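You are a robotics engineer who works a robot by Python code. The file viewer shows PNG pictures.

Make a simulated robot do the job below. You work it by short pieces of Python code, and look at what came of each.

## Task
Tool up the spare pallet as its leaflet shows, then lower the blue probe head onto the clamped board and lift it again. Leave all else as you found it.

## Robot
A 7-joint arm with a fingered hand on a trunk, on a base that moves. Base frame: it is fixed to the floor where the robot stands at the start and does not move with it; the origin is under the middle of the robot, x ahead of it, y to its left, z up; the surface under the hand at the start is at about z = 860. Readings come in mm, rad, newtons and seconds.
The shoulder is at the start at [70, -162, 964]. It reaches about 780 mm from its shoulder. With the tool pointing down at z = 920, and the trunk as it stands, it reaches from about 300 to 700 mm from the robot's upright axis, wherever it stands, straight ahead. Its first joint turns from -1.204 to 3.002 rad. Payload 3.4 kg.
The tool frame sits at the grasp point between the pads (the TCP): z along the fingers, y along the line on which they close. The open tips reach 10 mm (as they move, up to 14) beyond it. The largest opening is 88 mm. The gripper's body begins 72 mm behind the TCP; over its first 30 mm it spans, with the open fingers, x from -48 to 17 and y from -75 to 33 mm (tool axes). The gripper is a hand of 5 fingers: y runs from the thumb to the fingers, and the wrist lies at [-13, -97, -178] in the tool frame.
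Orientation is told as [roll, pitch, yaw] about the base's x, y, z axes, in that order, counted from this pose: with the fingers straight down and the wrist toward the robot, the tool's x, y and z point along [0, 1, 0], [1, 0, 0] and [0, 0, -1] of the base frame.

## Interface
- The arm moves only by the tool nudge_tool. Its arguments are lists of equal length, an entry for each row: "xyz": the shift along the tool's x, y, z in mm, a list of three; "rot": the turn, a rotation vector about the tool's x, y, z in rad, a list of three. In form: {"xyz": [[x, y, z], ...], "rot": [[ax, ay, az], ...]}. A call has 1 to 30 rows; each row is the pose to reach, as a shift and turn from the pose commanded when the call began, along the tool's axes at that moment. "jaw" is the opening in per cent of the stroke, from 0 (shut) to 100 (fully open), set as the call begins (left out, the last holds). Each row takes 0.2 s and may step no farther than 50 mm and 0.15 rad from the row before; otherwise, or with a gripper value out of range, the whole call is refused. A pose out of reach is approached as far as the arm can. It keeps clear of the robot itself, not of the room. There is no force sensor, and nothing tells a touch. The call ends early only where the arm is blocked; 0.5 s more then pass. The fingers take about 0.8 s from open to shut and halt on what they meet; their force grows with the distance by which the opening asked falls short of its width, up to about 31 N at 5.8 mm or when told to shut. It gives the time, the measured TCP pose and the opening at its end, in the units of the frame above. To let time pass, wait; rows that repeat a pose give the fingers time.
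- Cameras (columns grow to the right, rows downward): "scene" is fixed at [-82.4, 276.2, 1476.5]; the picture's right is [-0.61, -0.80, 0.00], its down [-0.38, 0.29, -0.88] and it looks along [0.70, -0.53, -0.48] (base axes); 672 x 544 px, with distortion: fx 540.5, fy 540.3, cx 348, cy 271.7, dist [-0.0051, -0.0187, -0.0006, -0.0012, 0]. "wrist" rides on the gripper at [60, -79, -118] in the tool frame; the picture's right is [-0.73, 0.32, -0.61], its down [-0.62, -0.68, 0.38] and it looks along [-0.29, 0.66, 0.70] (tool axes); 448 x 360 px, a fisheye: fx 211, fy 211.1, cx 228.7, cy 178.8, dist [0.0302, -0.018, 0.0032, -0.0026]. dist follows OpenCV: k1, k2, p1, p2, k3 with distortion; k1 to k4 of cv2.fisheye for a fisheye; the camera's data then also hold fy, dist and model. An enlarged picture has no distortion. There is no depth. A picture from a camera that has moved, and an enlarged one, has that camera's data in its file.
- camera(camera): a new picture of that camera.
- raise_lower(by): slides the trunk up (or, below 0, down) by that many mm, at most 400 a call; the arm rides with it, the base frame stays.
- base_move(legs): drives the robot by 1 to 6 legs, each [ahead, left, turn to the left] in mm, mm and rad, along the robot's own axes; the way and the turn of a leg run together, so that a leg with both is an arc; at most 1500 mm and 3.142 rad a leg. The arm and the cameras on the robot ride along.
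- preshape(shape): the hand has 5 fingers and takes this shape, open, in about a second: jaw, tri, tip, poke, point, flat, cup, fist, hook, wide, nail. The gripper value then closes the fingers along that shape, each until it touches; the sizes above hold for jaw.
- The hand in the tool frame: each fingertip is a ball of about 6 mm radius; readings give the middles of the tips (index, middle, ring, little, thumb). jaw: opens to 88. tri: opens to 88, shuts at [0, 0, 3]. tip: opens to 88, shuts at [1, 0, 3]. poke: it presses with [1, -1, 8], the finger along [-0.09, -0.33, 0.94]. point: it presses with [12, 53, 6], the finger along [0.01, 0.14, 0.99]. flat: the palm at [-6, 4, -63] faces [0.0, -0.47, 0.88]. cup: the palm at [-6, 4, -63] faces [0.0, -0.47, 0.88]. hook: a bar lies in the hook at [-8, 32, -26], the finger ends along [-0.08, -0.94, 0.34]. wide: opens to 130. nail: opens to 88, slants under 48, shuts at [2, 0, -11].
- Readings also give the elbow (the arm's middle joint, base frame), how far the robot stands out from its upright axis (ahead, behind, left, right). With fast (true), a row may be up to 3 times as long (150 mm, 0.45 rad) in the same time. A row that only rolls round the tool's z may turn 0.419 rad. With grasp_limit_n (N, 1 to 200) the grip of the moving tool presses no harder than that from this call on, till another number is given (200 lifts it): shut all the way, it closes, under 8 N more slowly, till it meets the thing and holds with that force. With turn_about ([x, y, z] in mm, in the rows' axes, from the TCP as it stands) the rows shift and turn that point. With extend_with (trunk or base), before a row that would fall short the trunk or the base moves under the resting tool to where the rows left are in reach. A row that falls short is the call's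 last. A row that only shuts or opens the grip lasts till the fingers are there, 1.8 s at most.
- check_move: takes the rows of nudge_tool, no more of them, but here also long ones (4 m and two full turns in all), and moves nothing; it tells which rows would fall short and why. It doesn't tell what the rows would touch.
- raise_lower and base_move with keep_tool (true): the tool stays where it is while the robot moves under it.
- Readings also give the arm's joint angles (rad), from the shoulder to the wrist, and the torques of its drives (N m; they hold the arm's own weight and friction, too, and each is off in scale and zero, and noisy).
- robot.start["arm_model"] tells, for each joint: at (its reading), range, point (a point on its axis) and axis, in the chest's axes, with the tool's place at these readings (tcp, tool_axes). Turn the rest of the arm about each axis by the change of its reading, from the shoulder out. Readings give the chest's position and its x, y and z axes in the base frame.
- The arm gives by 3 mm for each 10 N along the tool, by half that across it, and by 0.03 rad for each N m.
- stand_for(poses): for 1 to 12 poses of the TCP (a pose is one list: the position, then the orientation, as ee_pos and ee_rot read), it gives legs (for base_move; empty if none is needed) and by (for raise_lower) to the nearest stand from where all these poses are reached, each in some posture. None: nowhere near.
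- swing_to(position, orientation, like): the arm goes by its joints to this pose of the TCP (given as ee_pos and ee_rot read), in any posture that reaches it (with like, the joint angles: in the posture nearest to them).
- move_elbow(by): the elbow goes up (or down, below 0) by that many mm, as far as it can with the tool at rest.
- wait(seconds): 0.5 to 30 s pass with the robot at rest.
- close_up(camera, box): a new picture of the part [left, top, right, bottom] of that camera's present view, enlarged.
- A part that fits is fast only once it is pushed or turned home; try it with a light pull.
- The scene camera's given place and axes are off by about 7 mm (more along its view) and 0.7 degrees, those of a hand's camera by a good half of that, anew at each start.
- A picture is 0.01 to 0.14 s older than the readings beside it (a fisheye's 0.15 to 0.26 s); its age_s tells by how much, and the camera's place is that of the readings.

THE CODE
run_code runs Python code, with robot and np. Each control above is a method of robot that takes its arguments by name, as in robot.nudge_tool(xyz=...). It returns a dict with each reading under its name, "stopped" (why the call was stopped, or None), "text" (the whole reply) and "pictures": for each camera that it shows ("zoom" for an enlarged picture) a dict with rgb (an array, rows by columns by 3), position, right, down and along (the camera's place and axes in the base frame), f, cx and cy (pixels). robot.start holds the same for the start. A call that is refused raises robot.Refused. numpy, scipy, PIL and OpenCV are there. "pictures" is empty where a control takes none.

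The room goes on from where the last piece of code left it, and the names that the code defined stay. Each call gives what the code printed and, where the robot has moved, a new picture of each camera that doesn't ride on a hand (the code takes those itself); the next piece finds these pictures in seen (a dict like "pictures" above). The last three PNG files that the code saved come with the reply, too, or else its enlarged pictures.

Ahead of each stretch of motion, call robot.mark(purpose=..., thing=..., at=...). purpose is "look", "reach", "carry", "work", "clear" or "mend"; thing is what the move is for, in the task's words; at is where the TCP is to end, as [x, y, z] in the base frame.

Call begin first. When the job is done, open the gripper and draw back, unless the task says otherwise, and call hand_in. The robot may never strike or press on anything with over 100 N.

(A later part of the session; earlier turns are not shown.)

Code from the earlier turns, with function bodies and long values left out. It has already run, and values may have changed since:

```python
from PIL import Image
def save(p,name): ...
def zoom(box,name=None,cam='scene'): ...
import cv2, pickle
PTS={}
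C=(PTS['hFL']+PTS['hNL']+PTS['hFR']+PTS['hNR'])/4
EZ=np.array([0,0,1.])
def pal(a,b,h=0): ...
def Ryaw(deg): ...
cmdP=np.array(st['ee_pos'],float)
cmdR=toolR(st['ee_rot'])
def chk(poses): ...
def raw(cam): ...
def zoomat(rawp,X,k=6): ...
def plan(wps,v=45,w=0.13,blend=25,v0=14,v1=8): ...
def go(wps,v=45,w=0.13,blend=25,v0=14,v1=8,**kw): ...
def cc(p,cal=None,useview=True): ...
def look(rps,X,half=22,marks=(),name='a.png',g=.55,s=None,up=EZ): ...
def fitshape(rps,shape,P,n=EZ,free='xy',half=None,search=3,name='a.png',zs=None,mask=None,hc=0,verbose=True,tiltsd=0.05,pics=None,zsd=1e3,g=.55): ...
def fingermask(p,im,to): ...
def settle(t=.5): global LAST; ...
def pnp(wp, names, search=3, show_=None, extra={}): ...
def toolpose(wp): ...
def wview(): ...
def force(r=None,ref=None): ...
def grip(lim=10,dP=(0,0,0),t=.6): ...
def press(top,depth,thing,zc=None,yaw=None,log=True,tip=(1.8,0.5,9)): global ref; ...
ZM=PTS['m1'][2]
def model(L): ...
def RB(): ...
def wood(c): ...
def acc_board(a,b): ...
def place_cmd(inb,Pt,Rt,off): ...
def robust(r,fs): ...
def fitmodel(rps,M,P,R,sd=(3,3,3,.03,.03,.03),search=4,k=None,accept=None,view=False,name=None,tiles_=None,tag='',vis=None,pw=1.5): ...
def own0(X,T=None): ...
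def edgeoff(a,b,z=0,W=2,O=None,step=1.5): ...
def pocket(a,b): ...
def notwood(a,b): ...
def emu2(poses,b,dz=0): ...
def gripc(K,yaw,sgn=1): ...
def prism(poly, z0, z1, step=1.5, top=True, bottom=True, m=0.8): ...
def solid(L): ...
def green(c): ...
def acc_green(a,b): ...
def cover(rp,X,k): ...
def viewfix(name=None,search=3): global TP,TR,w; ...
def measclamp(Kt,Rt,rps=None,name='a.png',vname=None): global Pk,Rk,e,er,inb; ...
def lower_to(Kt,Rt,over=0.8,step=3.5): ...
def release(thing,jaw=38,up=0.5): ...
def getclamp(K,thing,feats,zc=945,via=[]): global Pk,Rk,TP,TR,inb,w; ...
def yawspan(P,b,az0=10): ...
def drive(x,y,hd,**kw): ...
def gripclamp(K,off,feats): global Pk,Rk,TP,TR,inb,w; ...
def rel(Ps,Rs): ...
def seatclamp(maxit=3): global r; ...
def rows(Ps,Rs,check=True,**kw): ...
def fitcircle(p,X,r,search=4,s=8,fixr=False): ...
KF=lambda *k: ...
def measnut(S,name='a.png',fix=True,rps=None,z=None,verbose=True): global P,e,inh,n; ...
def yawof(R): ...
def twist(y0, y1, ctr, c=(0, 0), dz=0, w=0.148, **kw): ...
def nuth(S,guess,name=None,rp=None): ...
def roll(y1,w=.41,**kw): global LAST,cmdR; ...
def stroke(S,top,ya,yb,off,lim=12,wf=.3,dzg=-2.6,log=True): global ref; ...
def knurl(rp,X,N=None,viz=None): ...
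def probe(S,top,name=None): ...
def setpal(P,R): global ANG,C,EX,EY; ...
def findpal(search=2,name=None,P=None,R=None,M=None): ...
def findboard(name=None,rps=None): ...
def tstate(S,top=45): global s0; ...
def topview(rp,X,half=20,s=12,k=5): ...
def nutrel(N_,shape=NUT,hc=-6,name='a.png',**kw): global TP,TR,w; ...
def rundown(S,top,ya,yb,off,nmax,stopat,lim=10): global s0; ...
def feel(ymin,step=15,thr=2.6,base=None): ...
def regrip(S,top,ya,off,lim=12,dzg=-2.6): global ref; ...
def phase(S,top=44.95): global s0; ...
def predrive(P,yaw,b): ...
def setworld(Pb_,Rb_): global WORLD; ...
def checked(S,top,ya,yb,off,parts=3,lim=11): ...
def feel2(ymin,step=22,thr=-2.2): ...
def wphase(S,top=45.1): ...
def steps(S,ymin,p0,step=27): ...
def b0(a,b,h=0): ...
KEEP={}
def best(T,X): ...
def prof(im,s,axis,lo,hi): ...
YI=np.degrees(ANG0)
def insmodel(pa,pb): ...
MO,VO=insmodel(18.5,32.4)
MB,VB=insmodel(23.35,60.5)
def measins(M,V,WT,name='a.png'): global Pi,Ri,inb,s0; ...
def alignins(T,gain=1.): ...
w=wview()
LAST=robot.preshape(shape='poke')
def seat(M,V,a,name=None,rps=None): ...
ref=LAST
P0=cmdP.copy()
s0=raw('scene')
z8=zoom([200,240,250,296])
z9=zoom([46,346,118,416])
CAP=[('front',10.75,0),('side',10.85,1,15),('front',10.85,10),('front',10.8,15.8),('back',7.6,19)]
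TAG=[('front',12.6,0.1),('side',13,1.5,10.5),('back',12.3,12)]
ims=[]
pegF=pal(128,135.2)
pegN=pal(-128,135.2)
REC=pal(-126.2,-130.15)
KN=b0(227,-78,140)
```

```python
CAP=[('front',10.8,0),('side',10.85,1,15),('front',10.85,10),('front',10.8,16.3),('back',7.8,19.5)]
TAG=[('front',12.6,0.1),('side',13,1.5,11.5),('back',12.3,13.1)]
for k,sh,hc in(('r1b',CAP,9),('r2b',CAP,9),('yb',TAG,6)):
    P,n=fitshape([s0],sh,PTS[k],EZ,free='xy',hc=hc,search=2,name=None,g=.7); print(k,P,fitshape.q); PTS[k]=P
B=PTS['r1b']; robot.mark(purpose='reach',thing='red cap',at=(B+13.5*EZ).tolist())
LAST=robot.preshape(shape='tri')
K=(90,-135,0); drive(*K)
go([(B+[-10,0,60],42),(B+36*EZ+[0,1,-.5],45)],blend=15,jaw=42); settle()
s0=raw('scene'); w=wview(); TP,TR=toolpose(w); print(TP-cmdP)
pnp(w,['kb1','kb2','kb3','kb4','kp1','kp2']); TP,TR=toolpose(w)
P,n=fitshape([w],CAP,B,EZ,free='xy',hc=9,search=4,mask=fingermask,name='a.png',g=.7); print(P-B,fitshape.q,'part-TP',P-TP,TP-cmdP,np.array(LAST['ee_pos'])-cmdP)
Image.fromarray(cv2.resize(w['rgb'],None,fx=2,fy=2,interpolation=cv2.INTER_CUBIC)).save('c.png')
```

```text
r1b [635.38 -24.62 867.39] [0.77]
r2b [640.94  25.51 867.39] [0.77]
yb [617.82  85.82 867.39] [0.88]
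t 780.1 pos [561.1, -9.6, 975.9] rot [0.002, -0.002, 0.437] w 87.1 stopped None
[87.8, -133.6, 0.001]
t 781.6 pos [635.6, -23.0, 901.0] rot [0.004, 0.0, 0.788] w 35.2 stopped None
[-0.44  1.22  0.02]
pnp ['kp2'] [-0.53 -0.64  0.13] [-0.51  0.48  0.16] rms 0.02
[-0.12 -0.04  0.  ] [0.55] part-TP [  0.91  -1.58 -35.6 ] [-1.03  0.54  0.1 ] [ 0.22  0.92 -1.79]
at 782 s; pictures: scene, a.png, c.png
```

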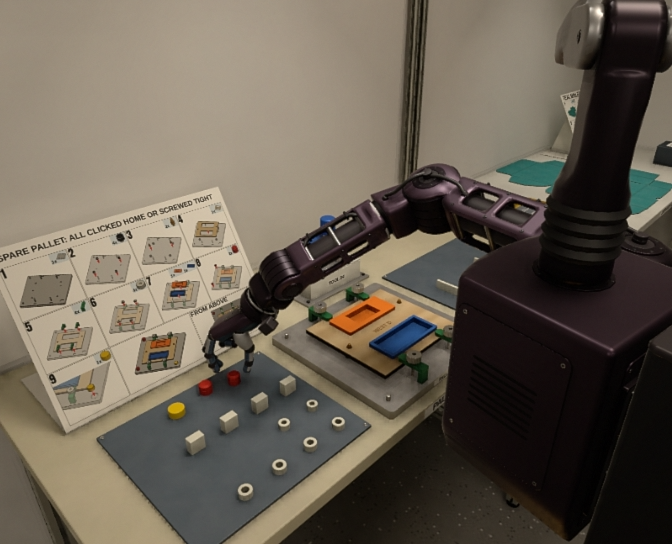

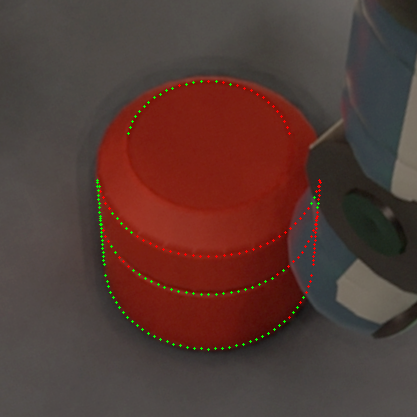

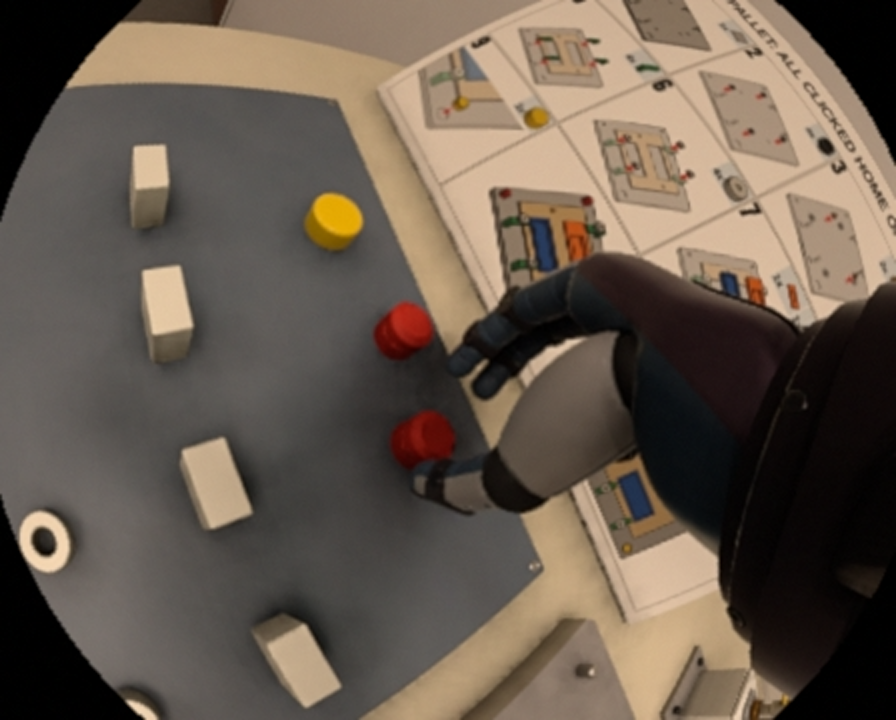

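```python
P1=cmdP+[.7,-1.3,0]
rows([P1-z*EZ for z in (7,14,19,21.3)],[cmdR]*4,check=False)
grip(11,t=.5)
w=wview(); s0=raw('scene'); TP,TR=toolpose(w)
P,n=fitshape([s0],CAP,B,EZ,free='xy',hc=9,search=3,mask=fingermask,name='b.png',g=.7); print(P-B)
P,n=fitshape([w],CAP,P,EZ,free='xy',hc=9,search=3,mask=fingermask,name='a.png',g=.7); inh=(TR.T@(P-TP),TR.T@n); print(P-B,inh,np.array(LAST['ee_pos'])-B)
```

```text
grip 14.1 [[8.2, 11.1, 3.8], [-7.9, 12.9, 3.8], [-21.1, -5.5, -54.3], [-31.5, -5.9, -58.9], [0.1, -15.3, 1.1]]
[ 0.87 -1.75  0.  ]
[ 1.79 -1.72  0.  ] (array([-0.73,  0.55, 15.23]), array([ 0., -0., -1.])) [ 0.42 -1.48 13.81]
at 785 s; pictures: scene, b.png, a.png
```

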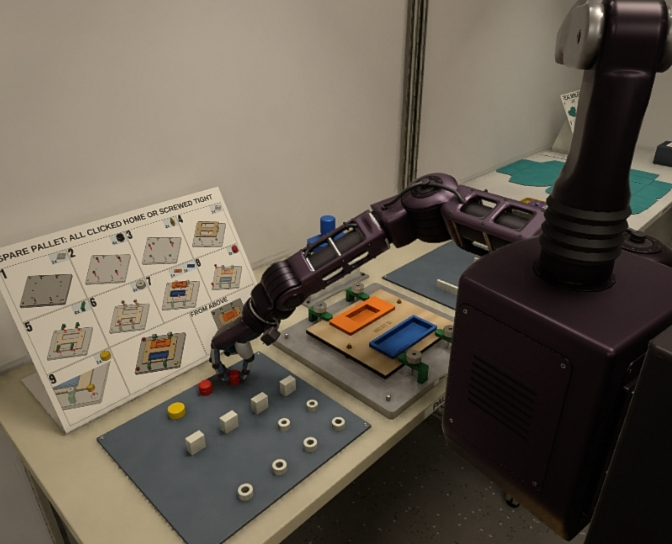

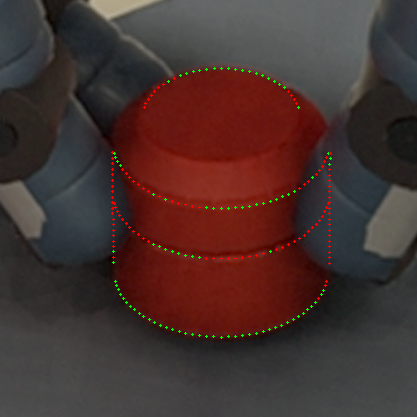

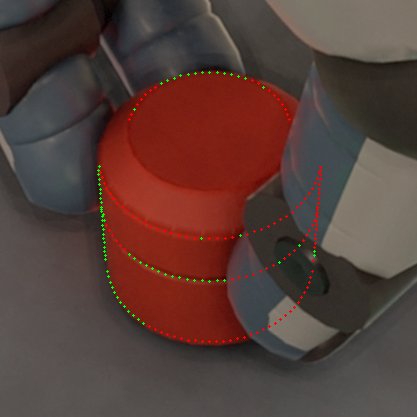

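```python
inh=(np.array([-.5,.2,14.3]),inh[1])
def measpart(shape,hc,S,h0,name='a.png',rps=None,tiltsd=.06):
    global P,n,inh,s0
    s0=raw('scene'); viewfix(search=4)
    P,n=fitshape(rps or [s0,w],shape,TP+TR@inh[0],TR@inh[1],free='xyzt',hc=hc,mask=fingermask,search=2.5,name=name,g=.7,tiltsd=tiltsd); inh=(TR.T@(P-TP),TR.T@n)
    print('n',n,fitshape.q,'in hand',inh[0],'bottom-target',P-S-h0*EZ,'TP-cmd',TP-cmdP,LAST['width'])
S=pal(128,135.2); Pt=S+14.5*EZ-Ryaw(45)@inh[0]+[0,0,0]
robot.mark(purpose='carry',thing='red cap',at=(S+17*EZ).tolist())
P0=cmdP.copy()
go([([P0[0],P0[1],935],None),([Pt[0],Pt[1],938],45),(Pt,45)],blend=22); settle()
measpart(CAP,9,S,10.5)
```

```text
t 787.2 pos [684.6, -160.6, 905.1] rot [0.005, 0.0, 0.788] w 12.7 stopped None
view inliers [103] of [179] x [-0.12  0.7   1.09] [0.84 0.68 0.79]
n [0.   0.01 1.  ] [0.5, 0.45] in hand [-1.32  1.15 16.26] bottom-target [ 0.71 -1.37  3.38] TP-cmd [-0.44 -1.53  1.35] 12.7
at 788 s; pictures: scene, a.png
```

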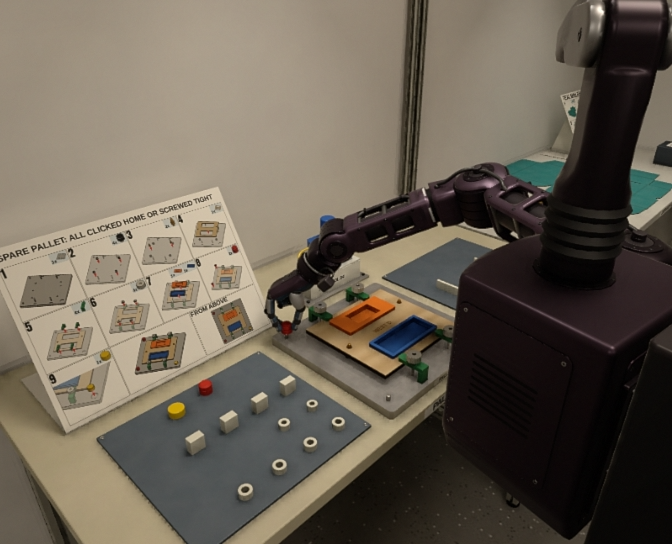

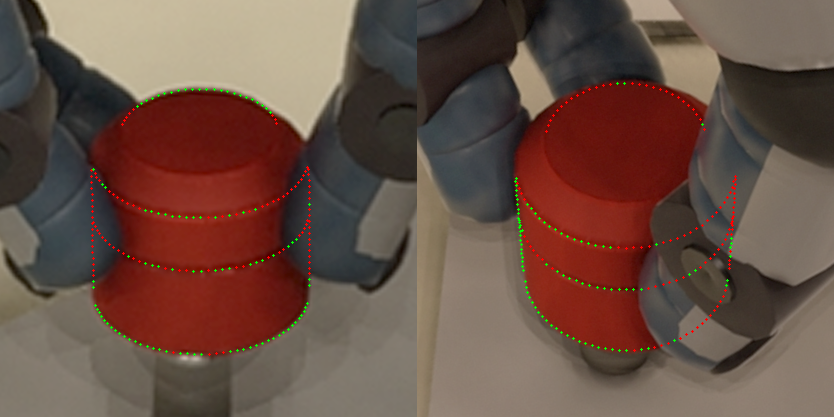

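```python
Pn=cmdP+[-.6,1.1,-2.2]
rows([Pn+.8*EZ,Pn],[cmdR]*2,check=False); settle(); measpart(CAP,9,S,10.5)
```

```text
view inliers [98] of [177] x [-1.34 -0.78  1.09] [0.59 0.77 0.53]
n [ 0.02 -0.01  1.  ] [0.53, 0.45] in hand [-1.49  1.24 16.05] bottom-target [-0.39 -0.77  2.54] TP-cmd [-1.14 -1.92  2.5 ] 13.9
at 789 s; pictures: scene, a.png
```

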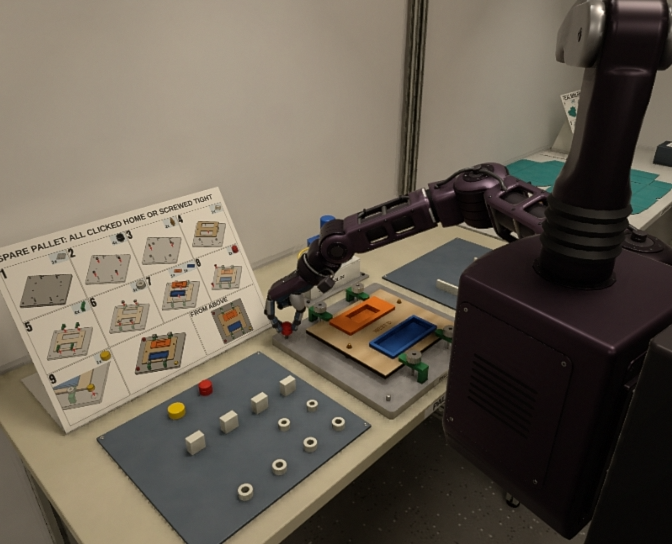

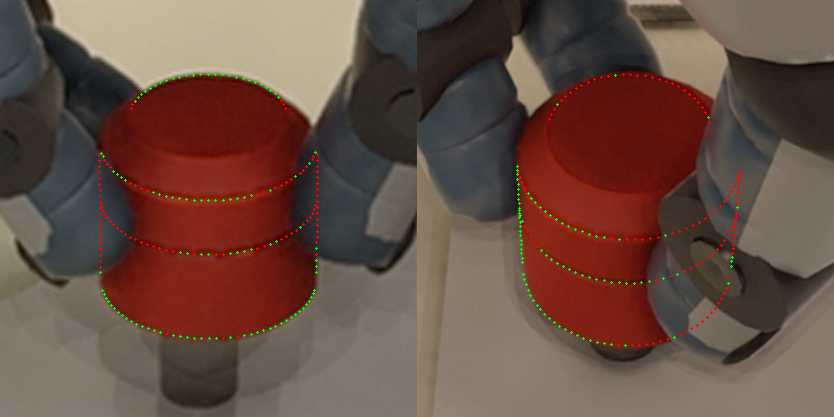

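```python
Pn=cmdP+[.4,.7,0]; ref=LAST
rows([Pn-z*EZ for z in(.8,2.5,4.5,6.5,8.5)],[cmdR]*5,check=False); settle(); measpart(CAP,9,S,0); print(force(ref=ref))
```

```text
view inliers [93] of [171] x [-0.93 -0.5   0.39] [0.6  0.64 0.11]
n [-0.01  0.03  1.  ] [0.52, 0.43] in hand [-2.09  1.12 15.83] bottom-target [-0.26  0.1   3.23] TP-cmd [-1.76 -1.26  0.98] 13.5
[-0.56 -0.32  0.46]
at 791 s; pictures: scene, a.png
```

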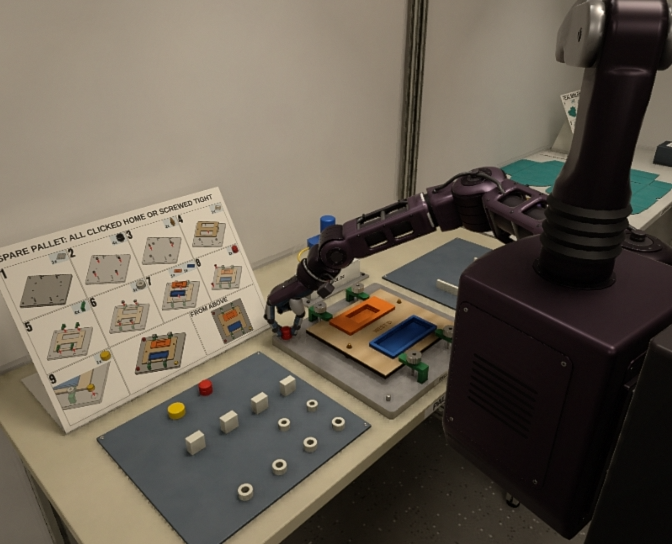

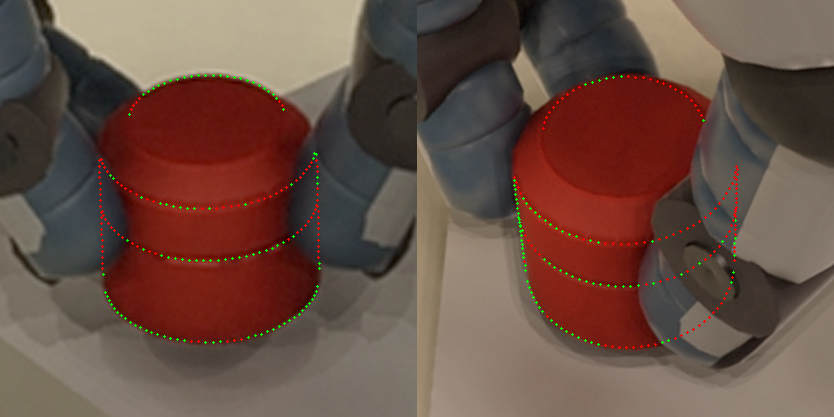

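```python
Pn=cmdP+[.3,0,0]
rows([Pn-z*EZ for z in(1.5,3.2)],[cmdR]*2,check=False)
release('red cap',jaw=42,up=1.0)
B=PTS['r2b']; robot.mark(purpose='reach',thing='red cap',at=(B+13.5*EZ).tolist())
P0=cmdP.copy()
go([(P0+42*EZ,None),([B[0],B[1]-10,P0[2]+38],45),(B+35*EZ+[.5,0,0],45)],blend=20); settle()
s0=raw('scene'); w=wview(); TP,TR=toolpose(w); print(TP-cmdP)
pnp(w,['kb1','kb2','kb3','kb4','kp1','kp2']); TP,TR=toolpose(w)
P,n=fitshape([w],CAP,B,EZ,free='xy',hc=9,search=4,mask=fingermask,name='a.png',g=.7); print(P-B,fitshape.q,'part-TP',P-TP,TP-cmdP,np.array(LAST['ee_pos'])-cmdP)
def onaxis(shape,hc,S,z0,name=None,rp=None):
    rp=s0 if rp is None else rp
    P,n=fitshape([rp],shape,S+z0*EZ,EZ,free='xy',hc=hc,mask=fingermask,search=2.5,name=name,g=.7)
    o=cc(rp)['position'];d=P-o; t=((S-o)[:2]@d[:2])/(d[:2]@d[:2]); Q=o+t*d
    return round(float(Q[2]-S[2]),2), np.round((Q-S)[:2],2), fitshape.q
print('cap on far peg',onaxis(CAP,9,S,1.5,'b.png'))
```

```text
t 794.9 pos [640.1, 25.0, 901.8] rot [0.004, 0.002, 0.788] w 37.7 stopped None
[-0.42 -1.33  1.53]
pnp ['kp2'] [-1.33  0.54  0.14] [ 0.41  0.89 -0.43] rms 0.02
[ 0.43 -0.2   0.  ] [0.58] part-TP [  1.78   0.58 -36.59] [-1.85 -0.78  1.59] [-0.94 -0.91 -0.39]
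cap on far peg (1.87, array([-0.05, -0.09]), [0.77])
at 795 s; pictures: scene, a.png, b.png
```

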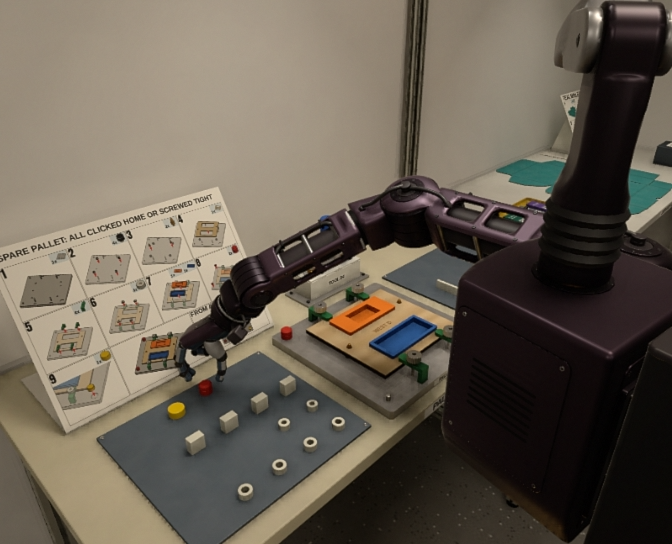

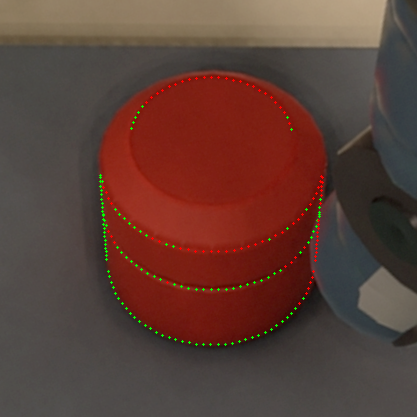

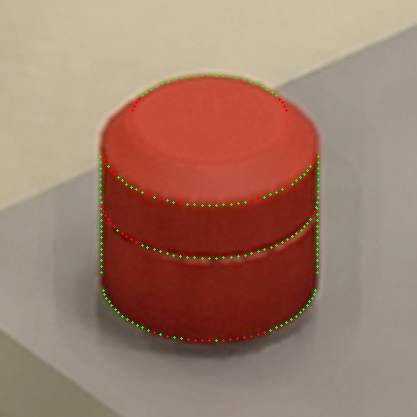

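```python
P1=cmdP+[1.2,.4,0]
rows([P1-z*EZ for z in (7,14,19.5,22.6)],[cmdR]*4,check=False)
grip(11,t=.5)
w=wview(); s0=raw('scene'); TP,TR=toolpose(w)
P,n=fitshape([w],CAP,B,EZ,free='xy',hc=9,search=3,mask=fingermask,name='b.png',g=.7); inh=(TR.T@(P-TP),TR.T@n); print(P-B,inh,np.array(LAST['ee_pos'])-B)
assert LAST['width']>12 and 12.5<inh[0][2]<16
S=pal(-128,135.2); Pt=S+14*EZ-Ryaw(45)@inh[0]+[0,.5,-1]
robot.mark(purpose='carry',thing='red cap',at=(S+17*EZ).tolist())
P0=cmdP.copy()
go([([P0[0],P0[1],945],None),([Pt[0],Pt[1],945],45),(Pt,45)],blend=25); settle()
measpart(CAP,9,S,10.5)
```

```text
grip 15.2 [[8.4, 11.5, 2.4], [-7.9, 11.8, 3.3], [-21.4, -6.7, -53.2], [-30.0, -5.8, -58.2], [0.4, -14.9, 2.3]]
[1.07 0.03 0.  ] (array([ 1.17, -0.95, 12.47]), array([ 0.01, -0.  , -1.  ])) [ 2.96 -0.01 13.31]
Traceback (most recent call last):
  File "code201", line 6, in <module>
    assert LAST['width']>12 and 12.5<inh[0][2]<16
           ^^^^^^^^^^^^^^^^^^^^^^^^^^^^^^^^^^^^^^
AssertionError
at 799 s; pictures: scene, b.png
```

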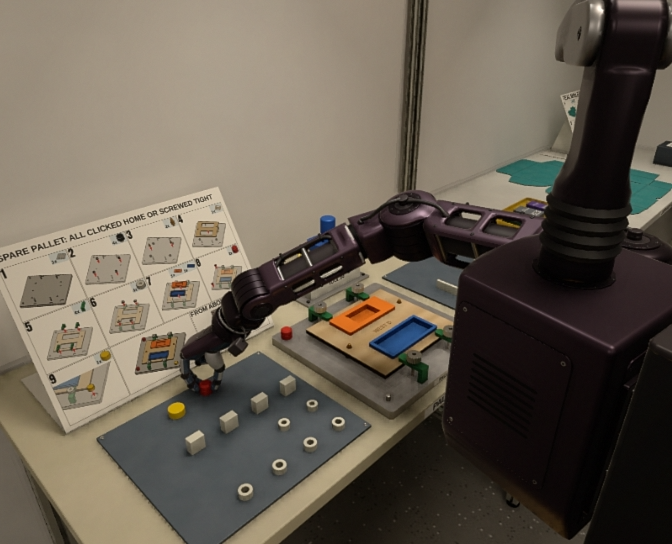

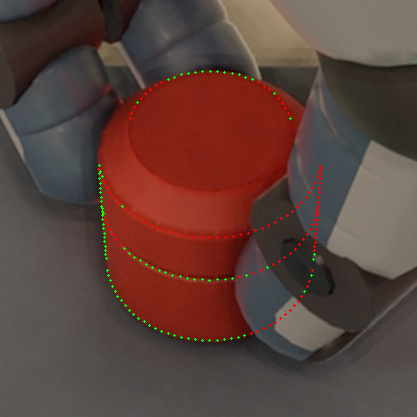

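```python
inh=(np.array([.3,0,13.6]),inh[1])
S=pal(-128,135.2); Pt=S+14*EZ-Ryaw(45)@inh[0]+[0,.5,-1]
robot.mark(purpose='carry',thing='red cap',at=(S+17*EZ).tolist())
P0=cmdP.copy()
go([([P0[0],P0[1],945],None),([Pt[0],Pt[1],945],45),(Pt,45)],blend=25); settle()
measpart(CAP,9,S,10.5)
```

```text
Traceback (most recent call last):
  File "code202", line 5, in <module>
    go([([P0[0],P0[1],945],None),([Pt[0],Pt[1],945],45),(Pt,45)],blend=25); settle()
    ~~^^^^^^^^^^^^^^^^^^^^^^^^^^^^^^^^^^^^^^^^^^^^^^^^^^^^^^^^^^^^^^^^^^^^
  File "code20", line 36, in go
    Ps,Rs=plan(wps,v,w,blend,v0,v1); r=rows(Ps,Rs,**kw); show(r); return r
                                       ~~~~^^^^^^^^^^^^
  File "code106", line 7, in rows
    if not t.startswith('every'): raise RuntimeError(t[:300])
                                  ^^^^^^^^^^^^^^^^^^^^^^^^^^^
RuntimeError: would fall short: row 9 (row 9: joint 4 at its end (1 is at the shoulder); short by 5.0 mm and 0.0 rad; another posture of the arm reaches the last pose; with extend_with the robot looks for a place from which the rows are in reach)
fingertips at the last pose, as now bent (base frame): [[435.0, -18
at 799 s; pictures: scene
```

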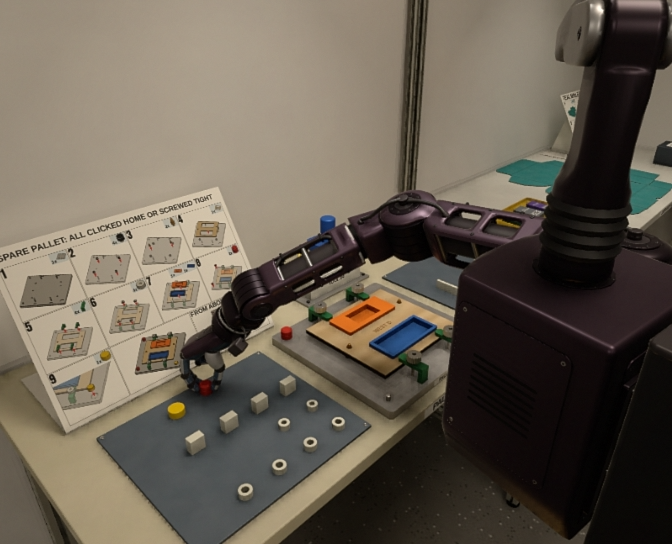

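```python
for yw in(55,65,75):
    Pt=S+14*EZ-Ryaw(yw)@inh[0]+[0,.5,-1]
    wp=[([P0[0],P0[1],938],None),([500,-125,936],yw),([Pt[0],Pt[1],922],yw),(Pt,yw)]
    Ps,Rs=plan(wp,blend=20); t=chk(list(zip(Ps,Rs)))['text']; print(yw,t[:60])
    if t.startswith('every'): break
go(wp,blend=20); settle()
measpart(CAP,9,S,10.5)
```

```text
55 every row is in reach
fingertips at the last pose, as now be
t 801.2 pos [431.1, -203.4, 902.4] rot [0.001, -0.002, 0.962] w 15.2 stopped None
view inliers [154] of [603] x [ 1.07 -1.32  0.54] [ 0.74 -0.19  1.95]
n [0.01 0.   1.  ] [0.56, 0.46] in hand [ 0.49  0.07 14.19] bottom-target [-1.1  -1.58  2.5 ] TP-cmd [-0.98 -2.28  0.6 ] 15.2
at 802 s; pictures: scene, a.png
```

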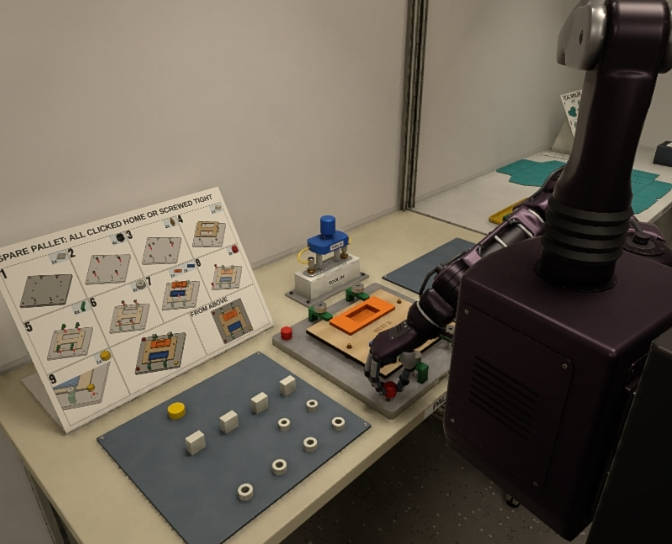

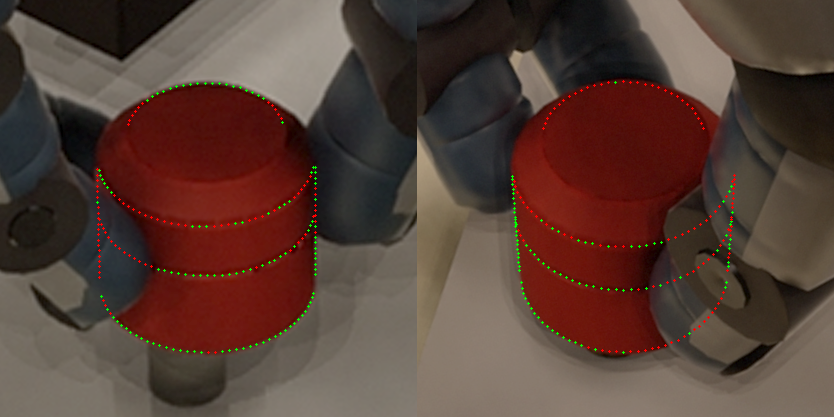

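```python
Pn=cmdP+[1.0,1.4,-1.3]
rows([Pn+.5*EZ,Pn],[cmdR]*2,check=False); settle(); measpart(CAP,9,S,10.5)
```

```text
view inliers [151] of [596] x [-0.47 -1.3   1.17] [0.61 0.03 1.48]
n [0.01 0.01 1.  ] [0.56, 0.48] in hand [ 1.04 -0.55 13.58] bottom-target [-0.74 -0.24  2.44] TP-cmd [-0.81 -2.13  1.22] 15.1
at 803 s; pictures: scene, a.png
```

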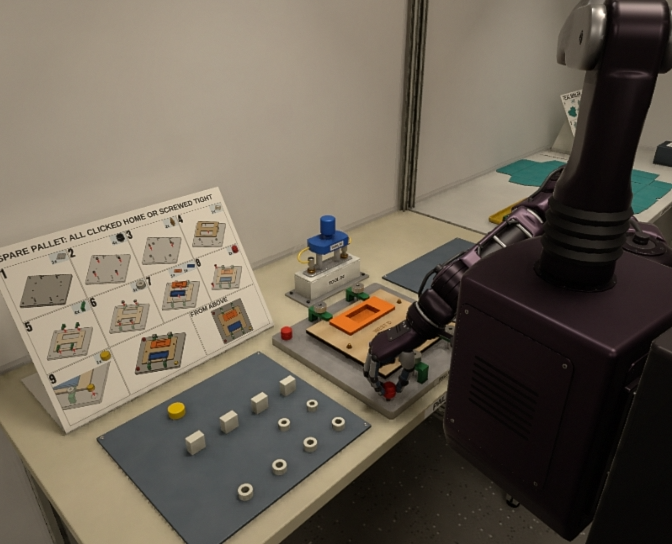

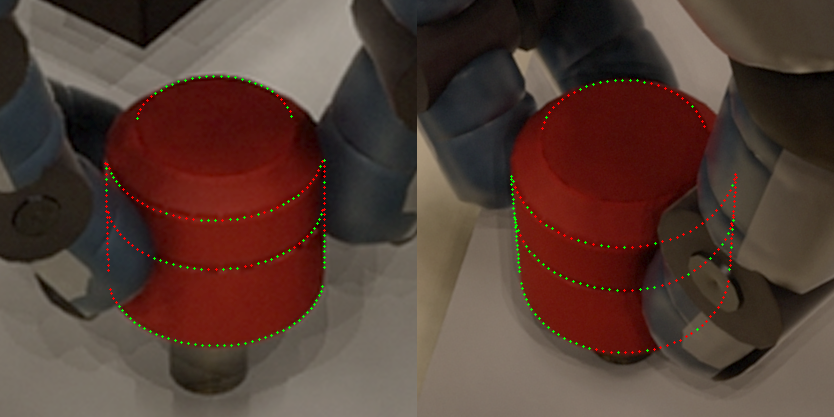

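```python
Pn=cmdP+[.6,.2,0]; ref=LAST
rows([Pn-z*EZ for z in(.8,2.5,4.5,7,9,10.8)],[cmdR]*6,check=False); settle(); measpart(CAP,9,S,0); print(force(ref=ref))
print(chk([(cmdP+36*EZ,55)])['text'][:80], chk([(cmdP+36*EZ+[15,0,0],55)])['text'][:80])
```

```text
view inliers [144] of [595] x [ 0.36 -1.05  0.16] [0.32 0.41 0.44]
n [0.02 0.01 1.  ] [0.55, 0.57] in hand [ 0.88 -0.25 13.39] bottom-target [ 0.01 -0.26  2.46] TP-cmd [-0.98 -2.53  1.36] 15.5
[ 0.26 -1.41  0.43]
every row is in reach
fingertips at the last pose, as now bent (base frame): [[4 every row is in reach
fingertips at the last pose, as now bent (base frame): [[4
at 805 s; pictures: scene, a.png
```

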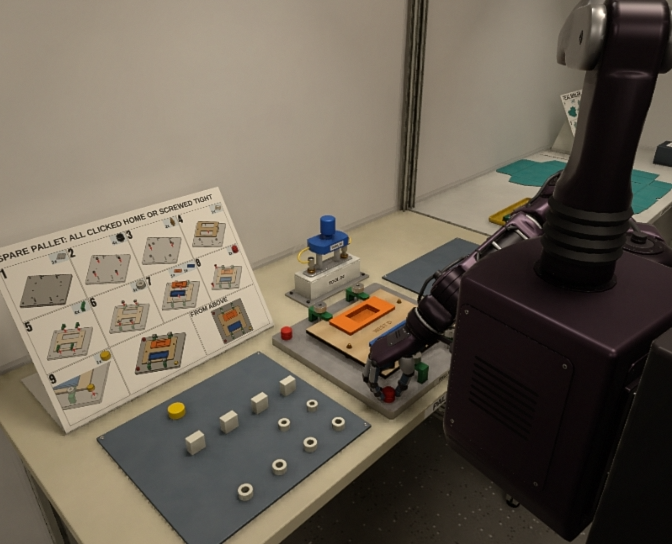

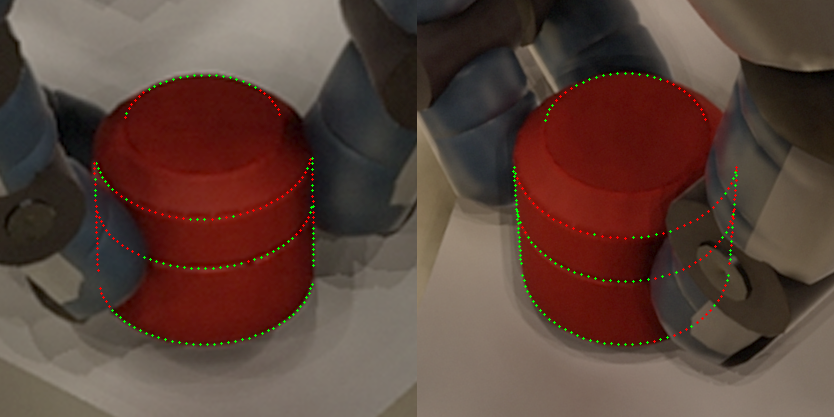

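```python
release('red cap',jaw=42,up=1.0)
P0=cmdP.copy(); rows([P0+8*EZ,P0+20*EZ,P0+30*EZ],[cmdR]*3,check=False)
LAST=robot.preshape(shape='poke'); ref=LAST
OFF=np.array([.9,2.2,-1.])
r=press(S+21.4*EZ,15,'red cap (near peg)',yaw=55); print(force(ref=ref))
settle(); s0=raw('scene'); w=wview(); print(onaxis(CAP,9,S,.5,'b.png')); look([s0,w],S+14*EZ,28,[],'a.png');
```

```text
red cap (near peg) t 810.2 off [ 0.04  2.66 12.25] [1.5, -2.7, 1.1] [-0.38, 0.21, -3.98, -2.25, 1.13, -1.65, -0.26]
[ -2.08  -1.88 -27.42]
(0.56, array([0.05, 0.06]), [0.68])
at 811 s; pictures: scene, b.png, a.png
```

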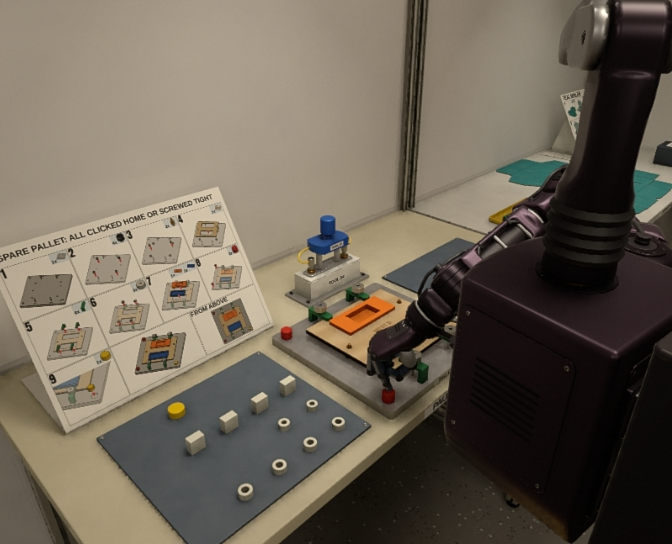

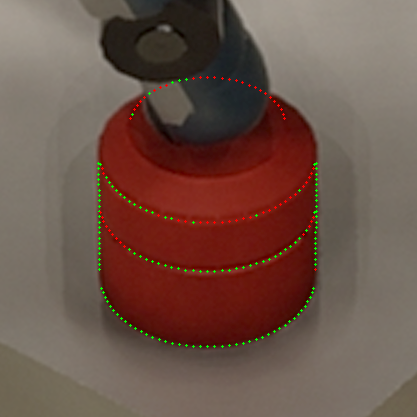

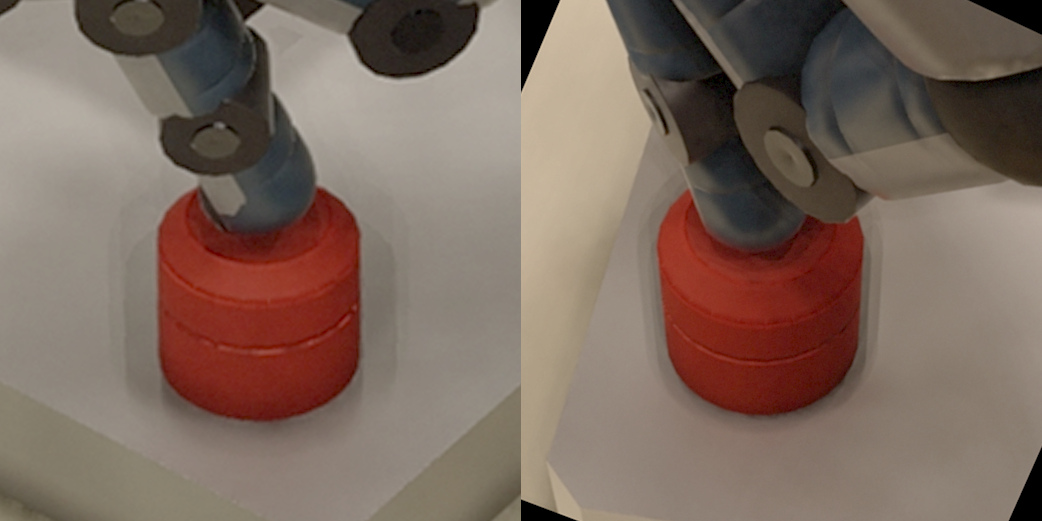

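```python
P0=cmdP.copy(); rows([P0-3*EZ,P0-6*EZ],[cmdR]*2,check=False); settle(); s0=raw('scene'); print(force(ref=ref),onaxis(CAP,9,S,.5,None))
SN=S.copy(); S=pal(128,135.2); OFF=np.array([1.0,1.3,-1.])
r=press(S+21.4*EZ,19,'red cap (far peg)',zc=C[2]+50,yaw=45); print(force(ref=ref))
settle(); s0=raw('scene'); w=wview(); print('far',onaxis(CAP,9,S,.5,'b.png'),'near',onaxis(CAP,9,SN,.5,'c.png')); look([s0,w],S+14*EZ,28,[],'a.png'); findpal(2)
```

```text
[ -3.14  -0.25 -40.06] (0.52, array([0.05, 0.05]), [0.66])
red cap (far peg) t 815.1 off [ 3.09  1.17 16.45] [2.9, -1.3, 2.2] [-1.47, -0.35, -4.0, 1.33, 0.24, -2.72, -0.19]
[ -7.46  -3.94 -15.8 ]
far (0.67, array([0.04, 0.06]), [0.63]) near (0.66, array([0.06, 0.06]), [0.79])
pallet inliers [242] of [434] x [-0.    0.01  0.  ] [ 0.   -0.   -0.02]
pallet moved 0.01 mm -0.00 deg; from start a -6.5 b 6.2 turn -0.24
at 816 s; pictures: scene, b.png, c.png, a.png
```

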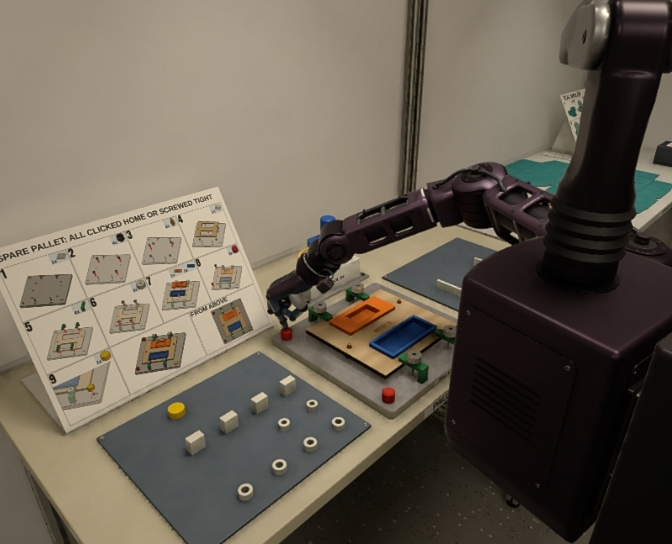

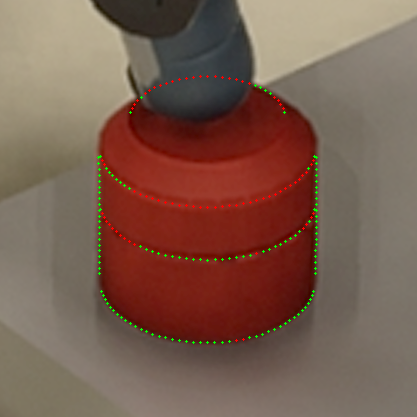

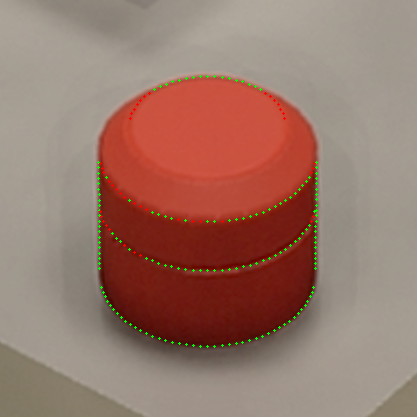

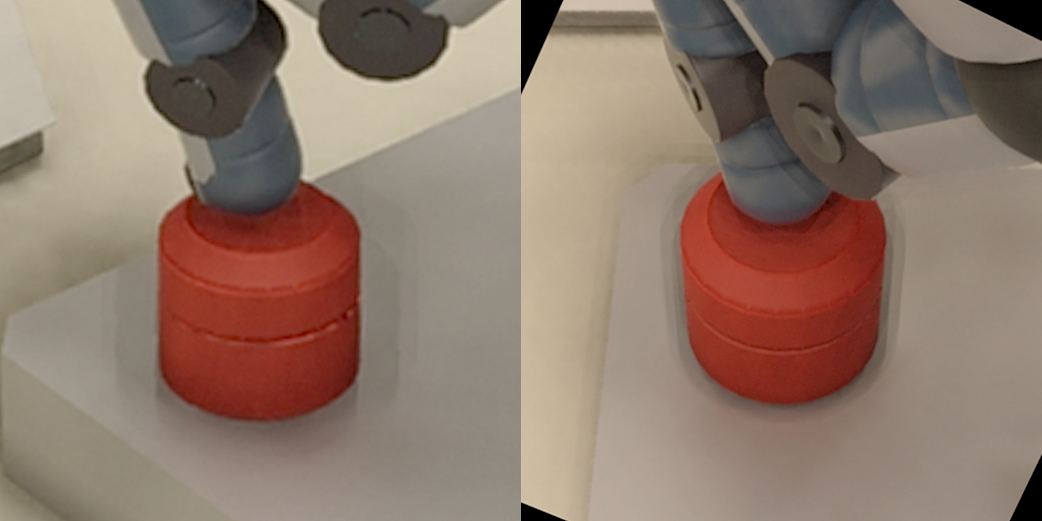

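```python
B=PTS['yb']; robot.mark(purpose='reach',thing='yellow tag',at=(B+11.5*EZ).tolist())
P0=cmdP.copy(); go([(P0+50*EZ,None),([660,-105,945],45)],blend=20)
LAST=robot.preshape(shape='tri')
go([([B[0],B[1]-15,940],50),(B+32*EZ+[.5,0,-.5],50)],blend=20,jaw=46); settle()
s0=raw('scene'); w=wview(); TP,TR=toolpose(w); print(TP-cmdP)
pnp(w,['kb1','kb2','kb3','kb4','kp1','kp2']); TP,TR=toolpose(w)
P,n=fitshape([w],TAG,B,EZ,free='xy',hc=6,search=4,mask=fingermask,name='a.png',g=.7); print(P-B,fitshape.q,'part-TP',P-TP,TP-cmdP,np.array(LAST['ee_pos'])-cmdP)
print('far',onaxis(CAP,9,S,.5,'b.png'),'near',onaxis(CAP,9,SN,.5,None))
```

```text
t 817.1 pos [660.6, -105.5, 945.7] rot [-0.002, 0.001, 0.785] w 0.0 stopped None
t 820.3 pos [616.8, 85.8, 899.4] rot [0.003, -0.005, 0.877] w 40.3 stopped None
[-1.25  0.21  0.01]
pnp: none
[ 1.01 -0.17  0.  ] [0.67] part-TP [  1.76  -0.38 -31.51] [-1.25  0.21  0.01] [-1.42 -0.22  0.61]
far (0.84, array([0.04, 0.06]), [0.78]) near (0.67, array([0.06, 0.06]), [0.77])
at 821 s; pictures: scene, a.png, b.png
```

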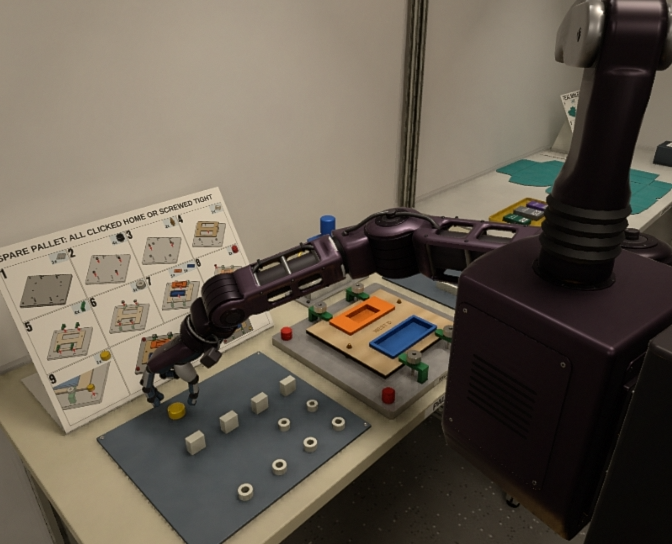

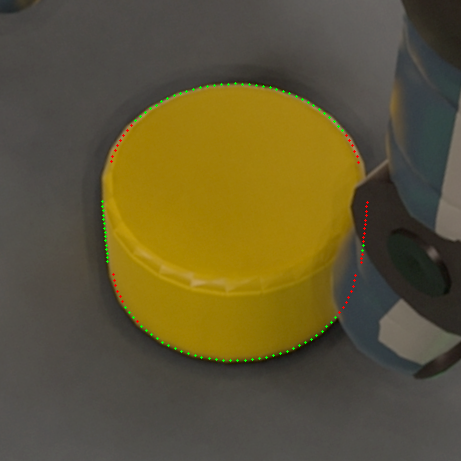

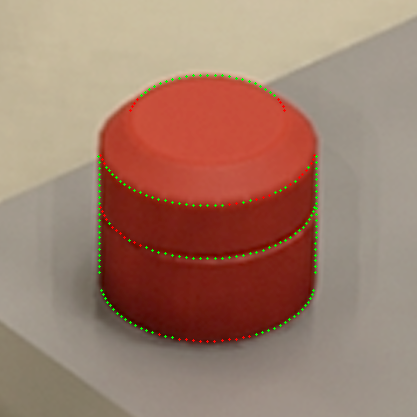

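```python
P1=cmdP+[1.2,-.3,0]
rows([P1-z*EZ for z in (7,14,18,20.4)],[cmdR]*4,check=False)
grip(11,t=.5)
w=wview(); s0=raw('scene'); TP,TR=toolpose(w)
P,n=fitshape([w],TAG,B+[1,0,0],EZ,free='xy',hc=6,search=3,mask=fingermask,name='b.png',g=.7); inh=(TR.T@(P-TP),TR.T@n); print(P-B,inh,np.array(LAST['ee_pos'])-B)
look([s0,w],B+8*EZ,28,[],'a.png')
for b in [(130,-330,0),(150,-330,0),(170,-320,0),(180,-300,0),(150,-280,0)]:
    print(b,'rec',yawspan(REC,b,45),'knob',yawspan(KN,b,10),'knob+70',yawspan(KN+60*EZ,b,10),'board',yawspan(pal(0,0,125),b,10))
```

```text
grip 19.1 [[6.7, 15.3, 2.6], [-7.1, 15.0, 2.8], [-20.3, -5.1, -51.7], [-30.3, -6.3, -58.0], [-0.5, -17.3, 2.2]]
[ 0.77 -0.31  0.  ] (array([-0.03, -0.09, 11.84]), array([ 0.,  0., -1.])) [ 0.48  0.38 11.51]
(130, -330, 0) rec [25, 225] knob [-40, 50] knob+70 [-40, 50] board [-100, 160]
(150, -330, 0) rec [None, None] knob [-50, 60] knob+70 [-50, 60] board [-100, 170]
(170, -320, 0) rec [None, None] knob [-60, 70] knob+70 [-60, 70] board [-120, 180]
(180, -300, 0) rec [None, None] knob [-70, 80] knob+70 [-60, 80] board [-120, 190]
(150, -280, 0) rec [25, 225] knob [-60, 60] knob+70 [-60, 60] board [-120, 170]
at 824 s; pictures: scene, b.png, a.png
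```

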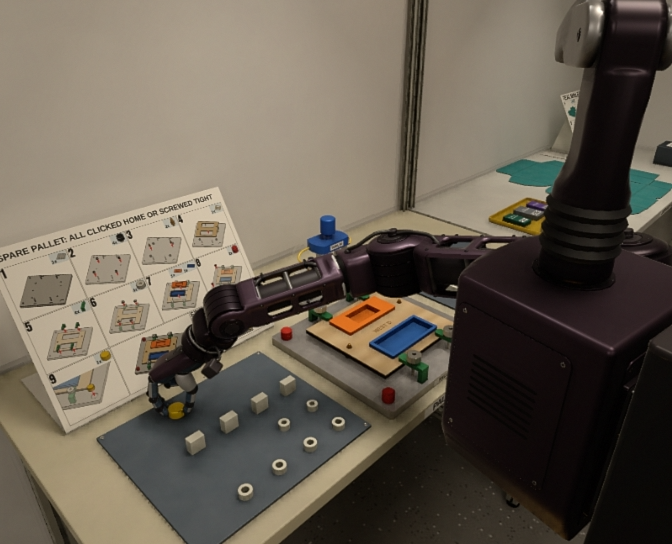

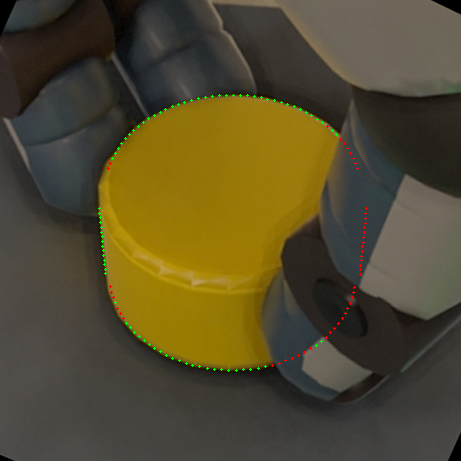

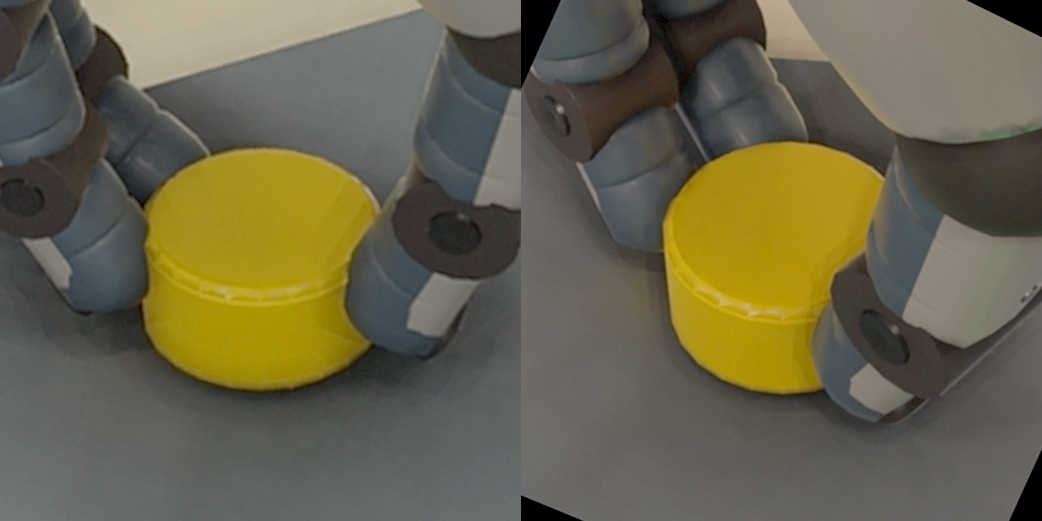

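```python
T3=(135,-280,0); yw=92; S=REC=pal(-126.2,-130.15)
print(emu2([(S+90*EZ,yw),(S+12*EZ,yw),(S-5*EZ,yw)],T3), yawspan(KN,T3,10), yawspan(KN+70*EZ,T3,10))
Pp,yp=predrive(S+[5,5,88],yw,T3); print(Pp,yp)
robot.mark(purpose='carry',thing='yellow tag',at=(S+10*EZ).tolist())
P0=cmdP.copy()
wp=[([P0[0],P0[1],950],None),([500,-160,965],80),(Pp,yp)]
Ps,Rs=plan(wp,blend=30); t=chk(list(zip(Ps,Rs)))['text']; print(t[:100]); assert t.startswith('every')
go(wp,blend=30); drive(*T3); settle()
s0=raw('scene'); findpal(2); S=REC=pal(-126.2,-130.15); viewfix(search=5); print(TP-cmdP)
Pt=S+5*EZ-Ryaw(yw)@inh[0]-(TP-cmdP)
go([(Pt+15*EZ,yw),(Pt,yw)],blend=10); settle()
measpart(TAG,6,S,0)
```

```text
every row is in reach [-50, 50] [-50, 50]
[ 435.32 -312.81  965.05] 92.05729577951308
every row is in reach
fingertips at the last pose, as now bent (base frame): [[428.0, -299.0, 962.0]
t 827.2 pos [433.8, -315.0, 966.4] rot [-0.003, -0.001, 1.607] w 18.0 stopped None
t 829.2 pos [481.5, -462.9, 965.6] rot [-0.001, 0.001, 1.607] w 17.7 stopped None
[130.4, -284.6, 0.003]
pallet inliers [340] of [434] x [-0.01 -0.02  0.  ] [-0.   -0.    0.08]
pallet moved 0.02 mm 0.00 deg; from start a -6.5 b 6.2 turn -0.23
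view inliers [254] of [828] x [ 1.15 -0.89  0.16] [ 1.29 -0.11  2.1 ]
[ 1.94 -2.36  0.72]
t 831.1 pos [474.0, -465.5, 891.6] rot [-0.001, -0.001, 1.607] w 18.0 stopped None
view inliers [194] of [828] x [ 1.08 -0.61 -0.21] [ 0.78  0.03 -0.18]
n [-0.01  0.01  1.  ] [0.62, 0.71] in hand [-0.84  0.05 12.8 ] bottom-target [-0.39 -2.17  3.12] TP-cmd [ 0.77 -4.71 -0.19] 18.0
at 832 s; pictures: scene, a.png
```

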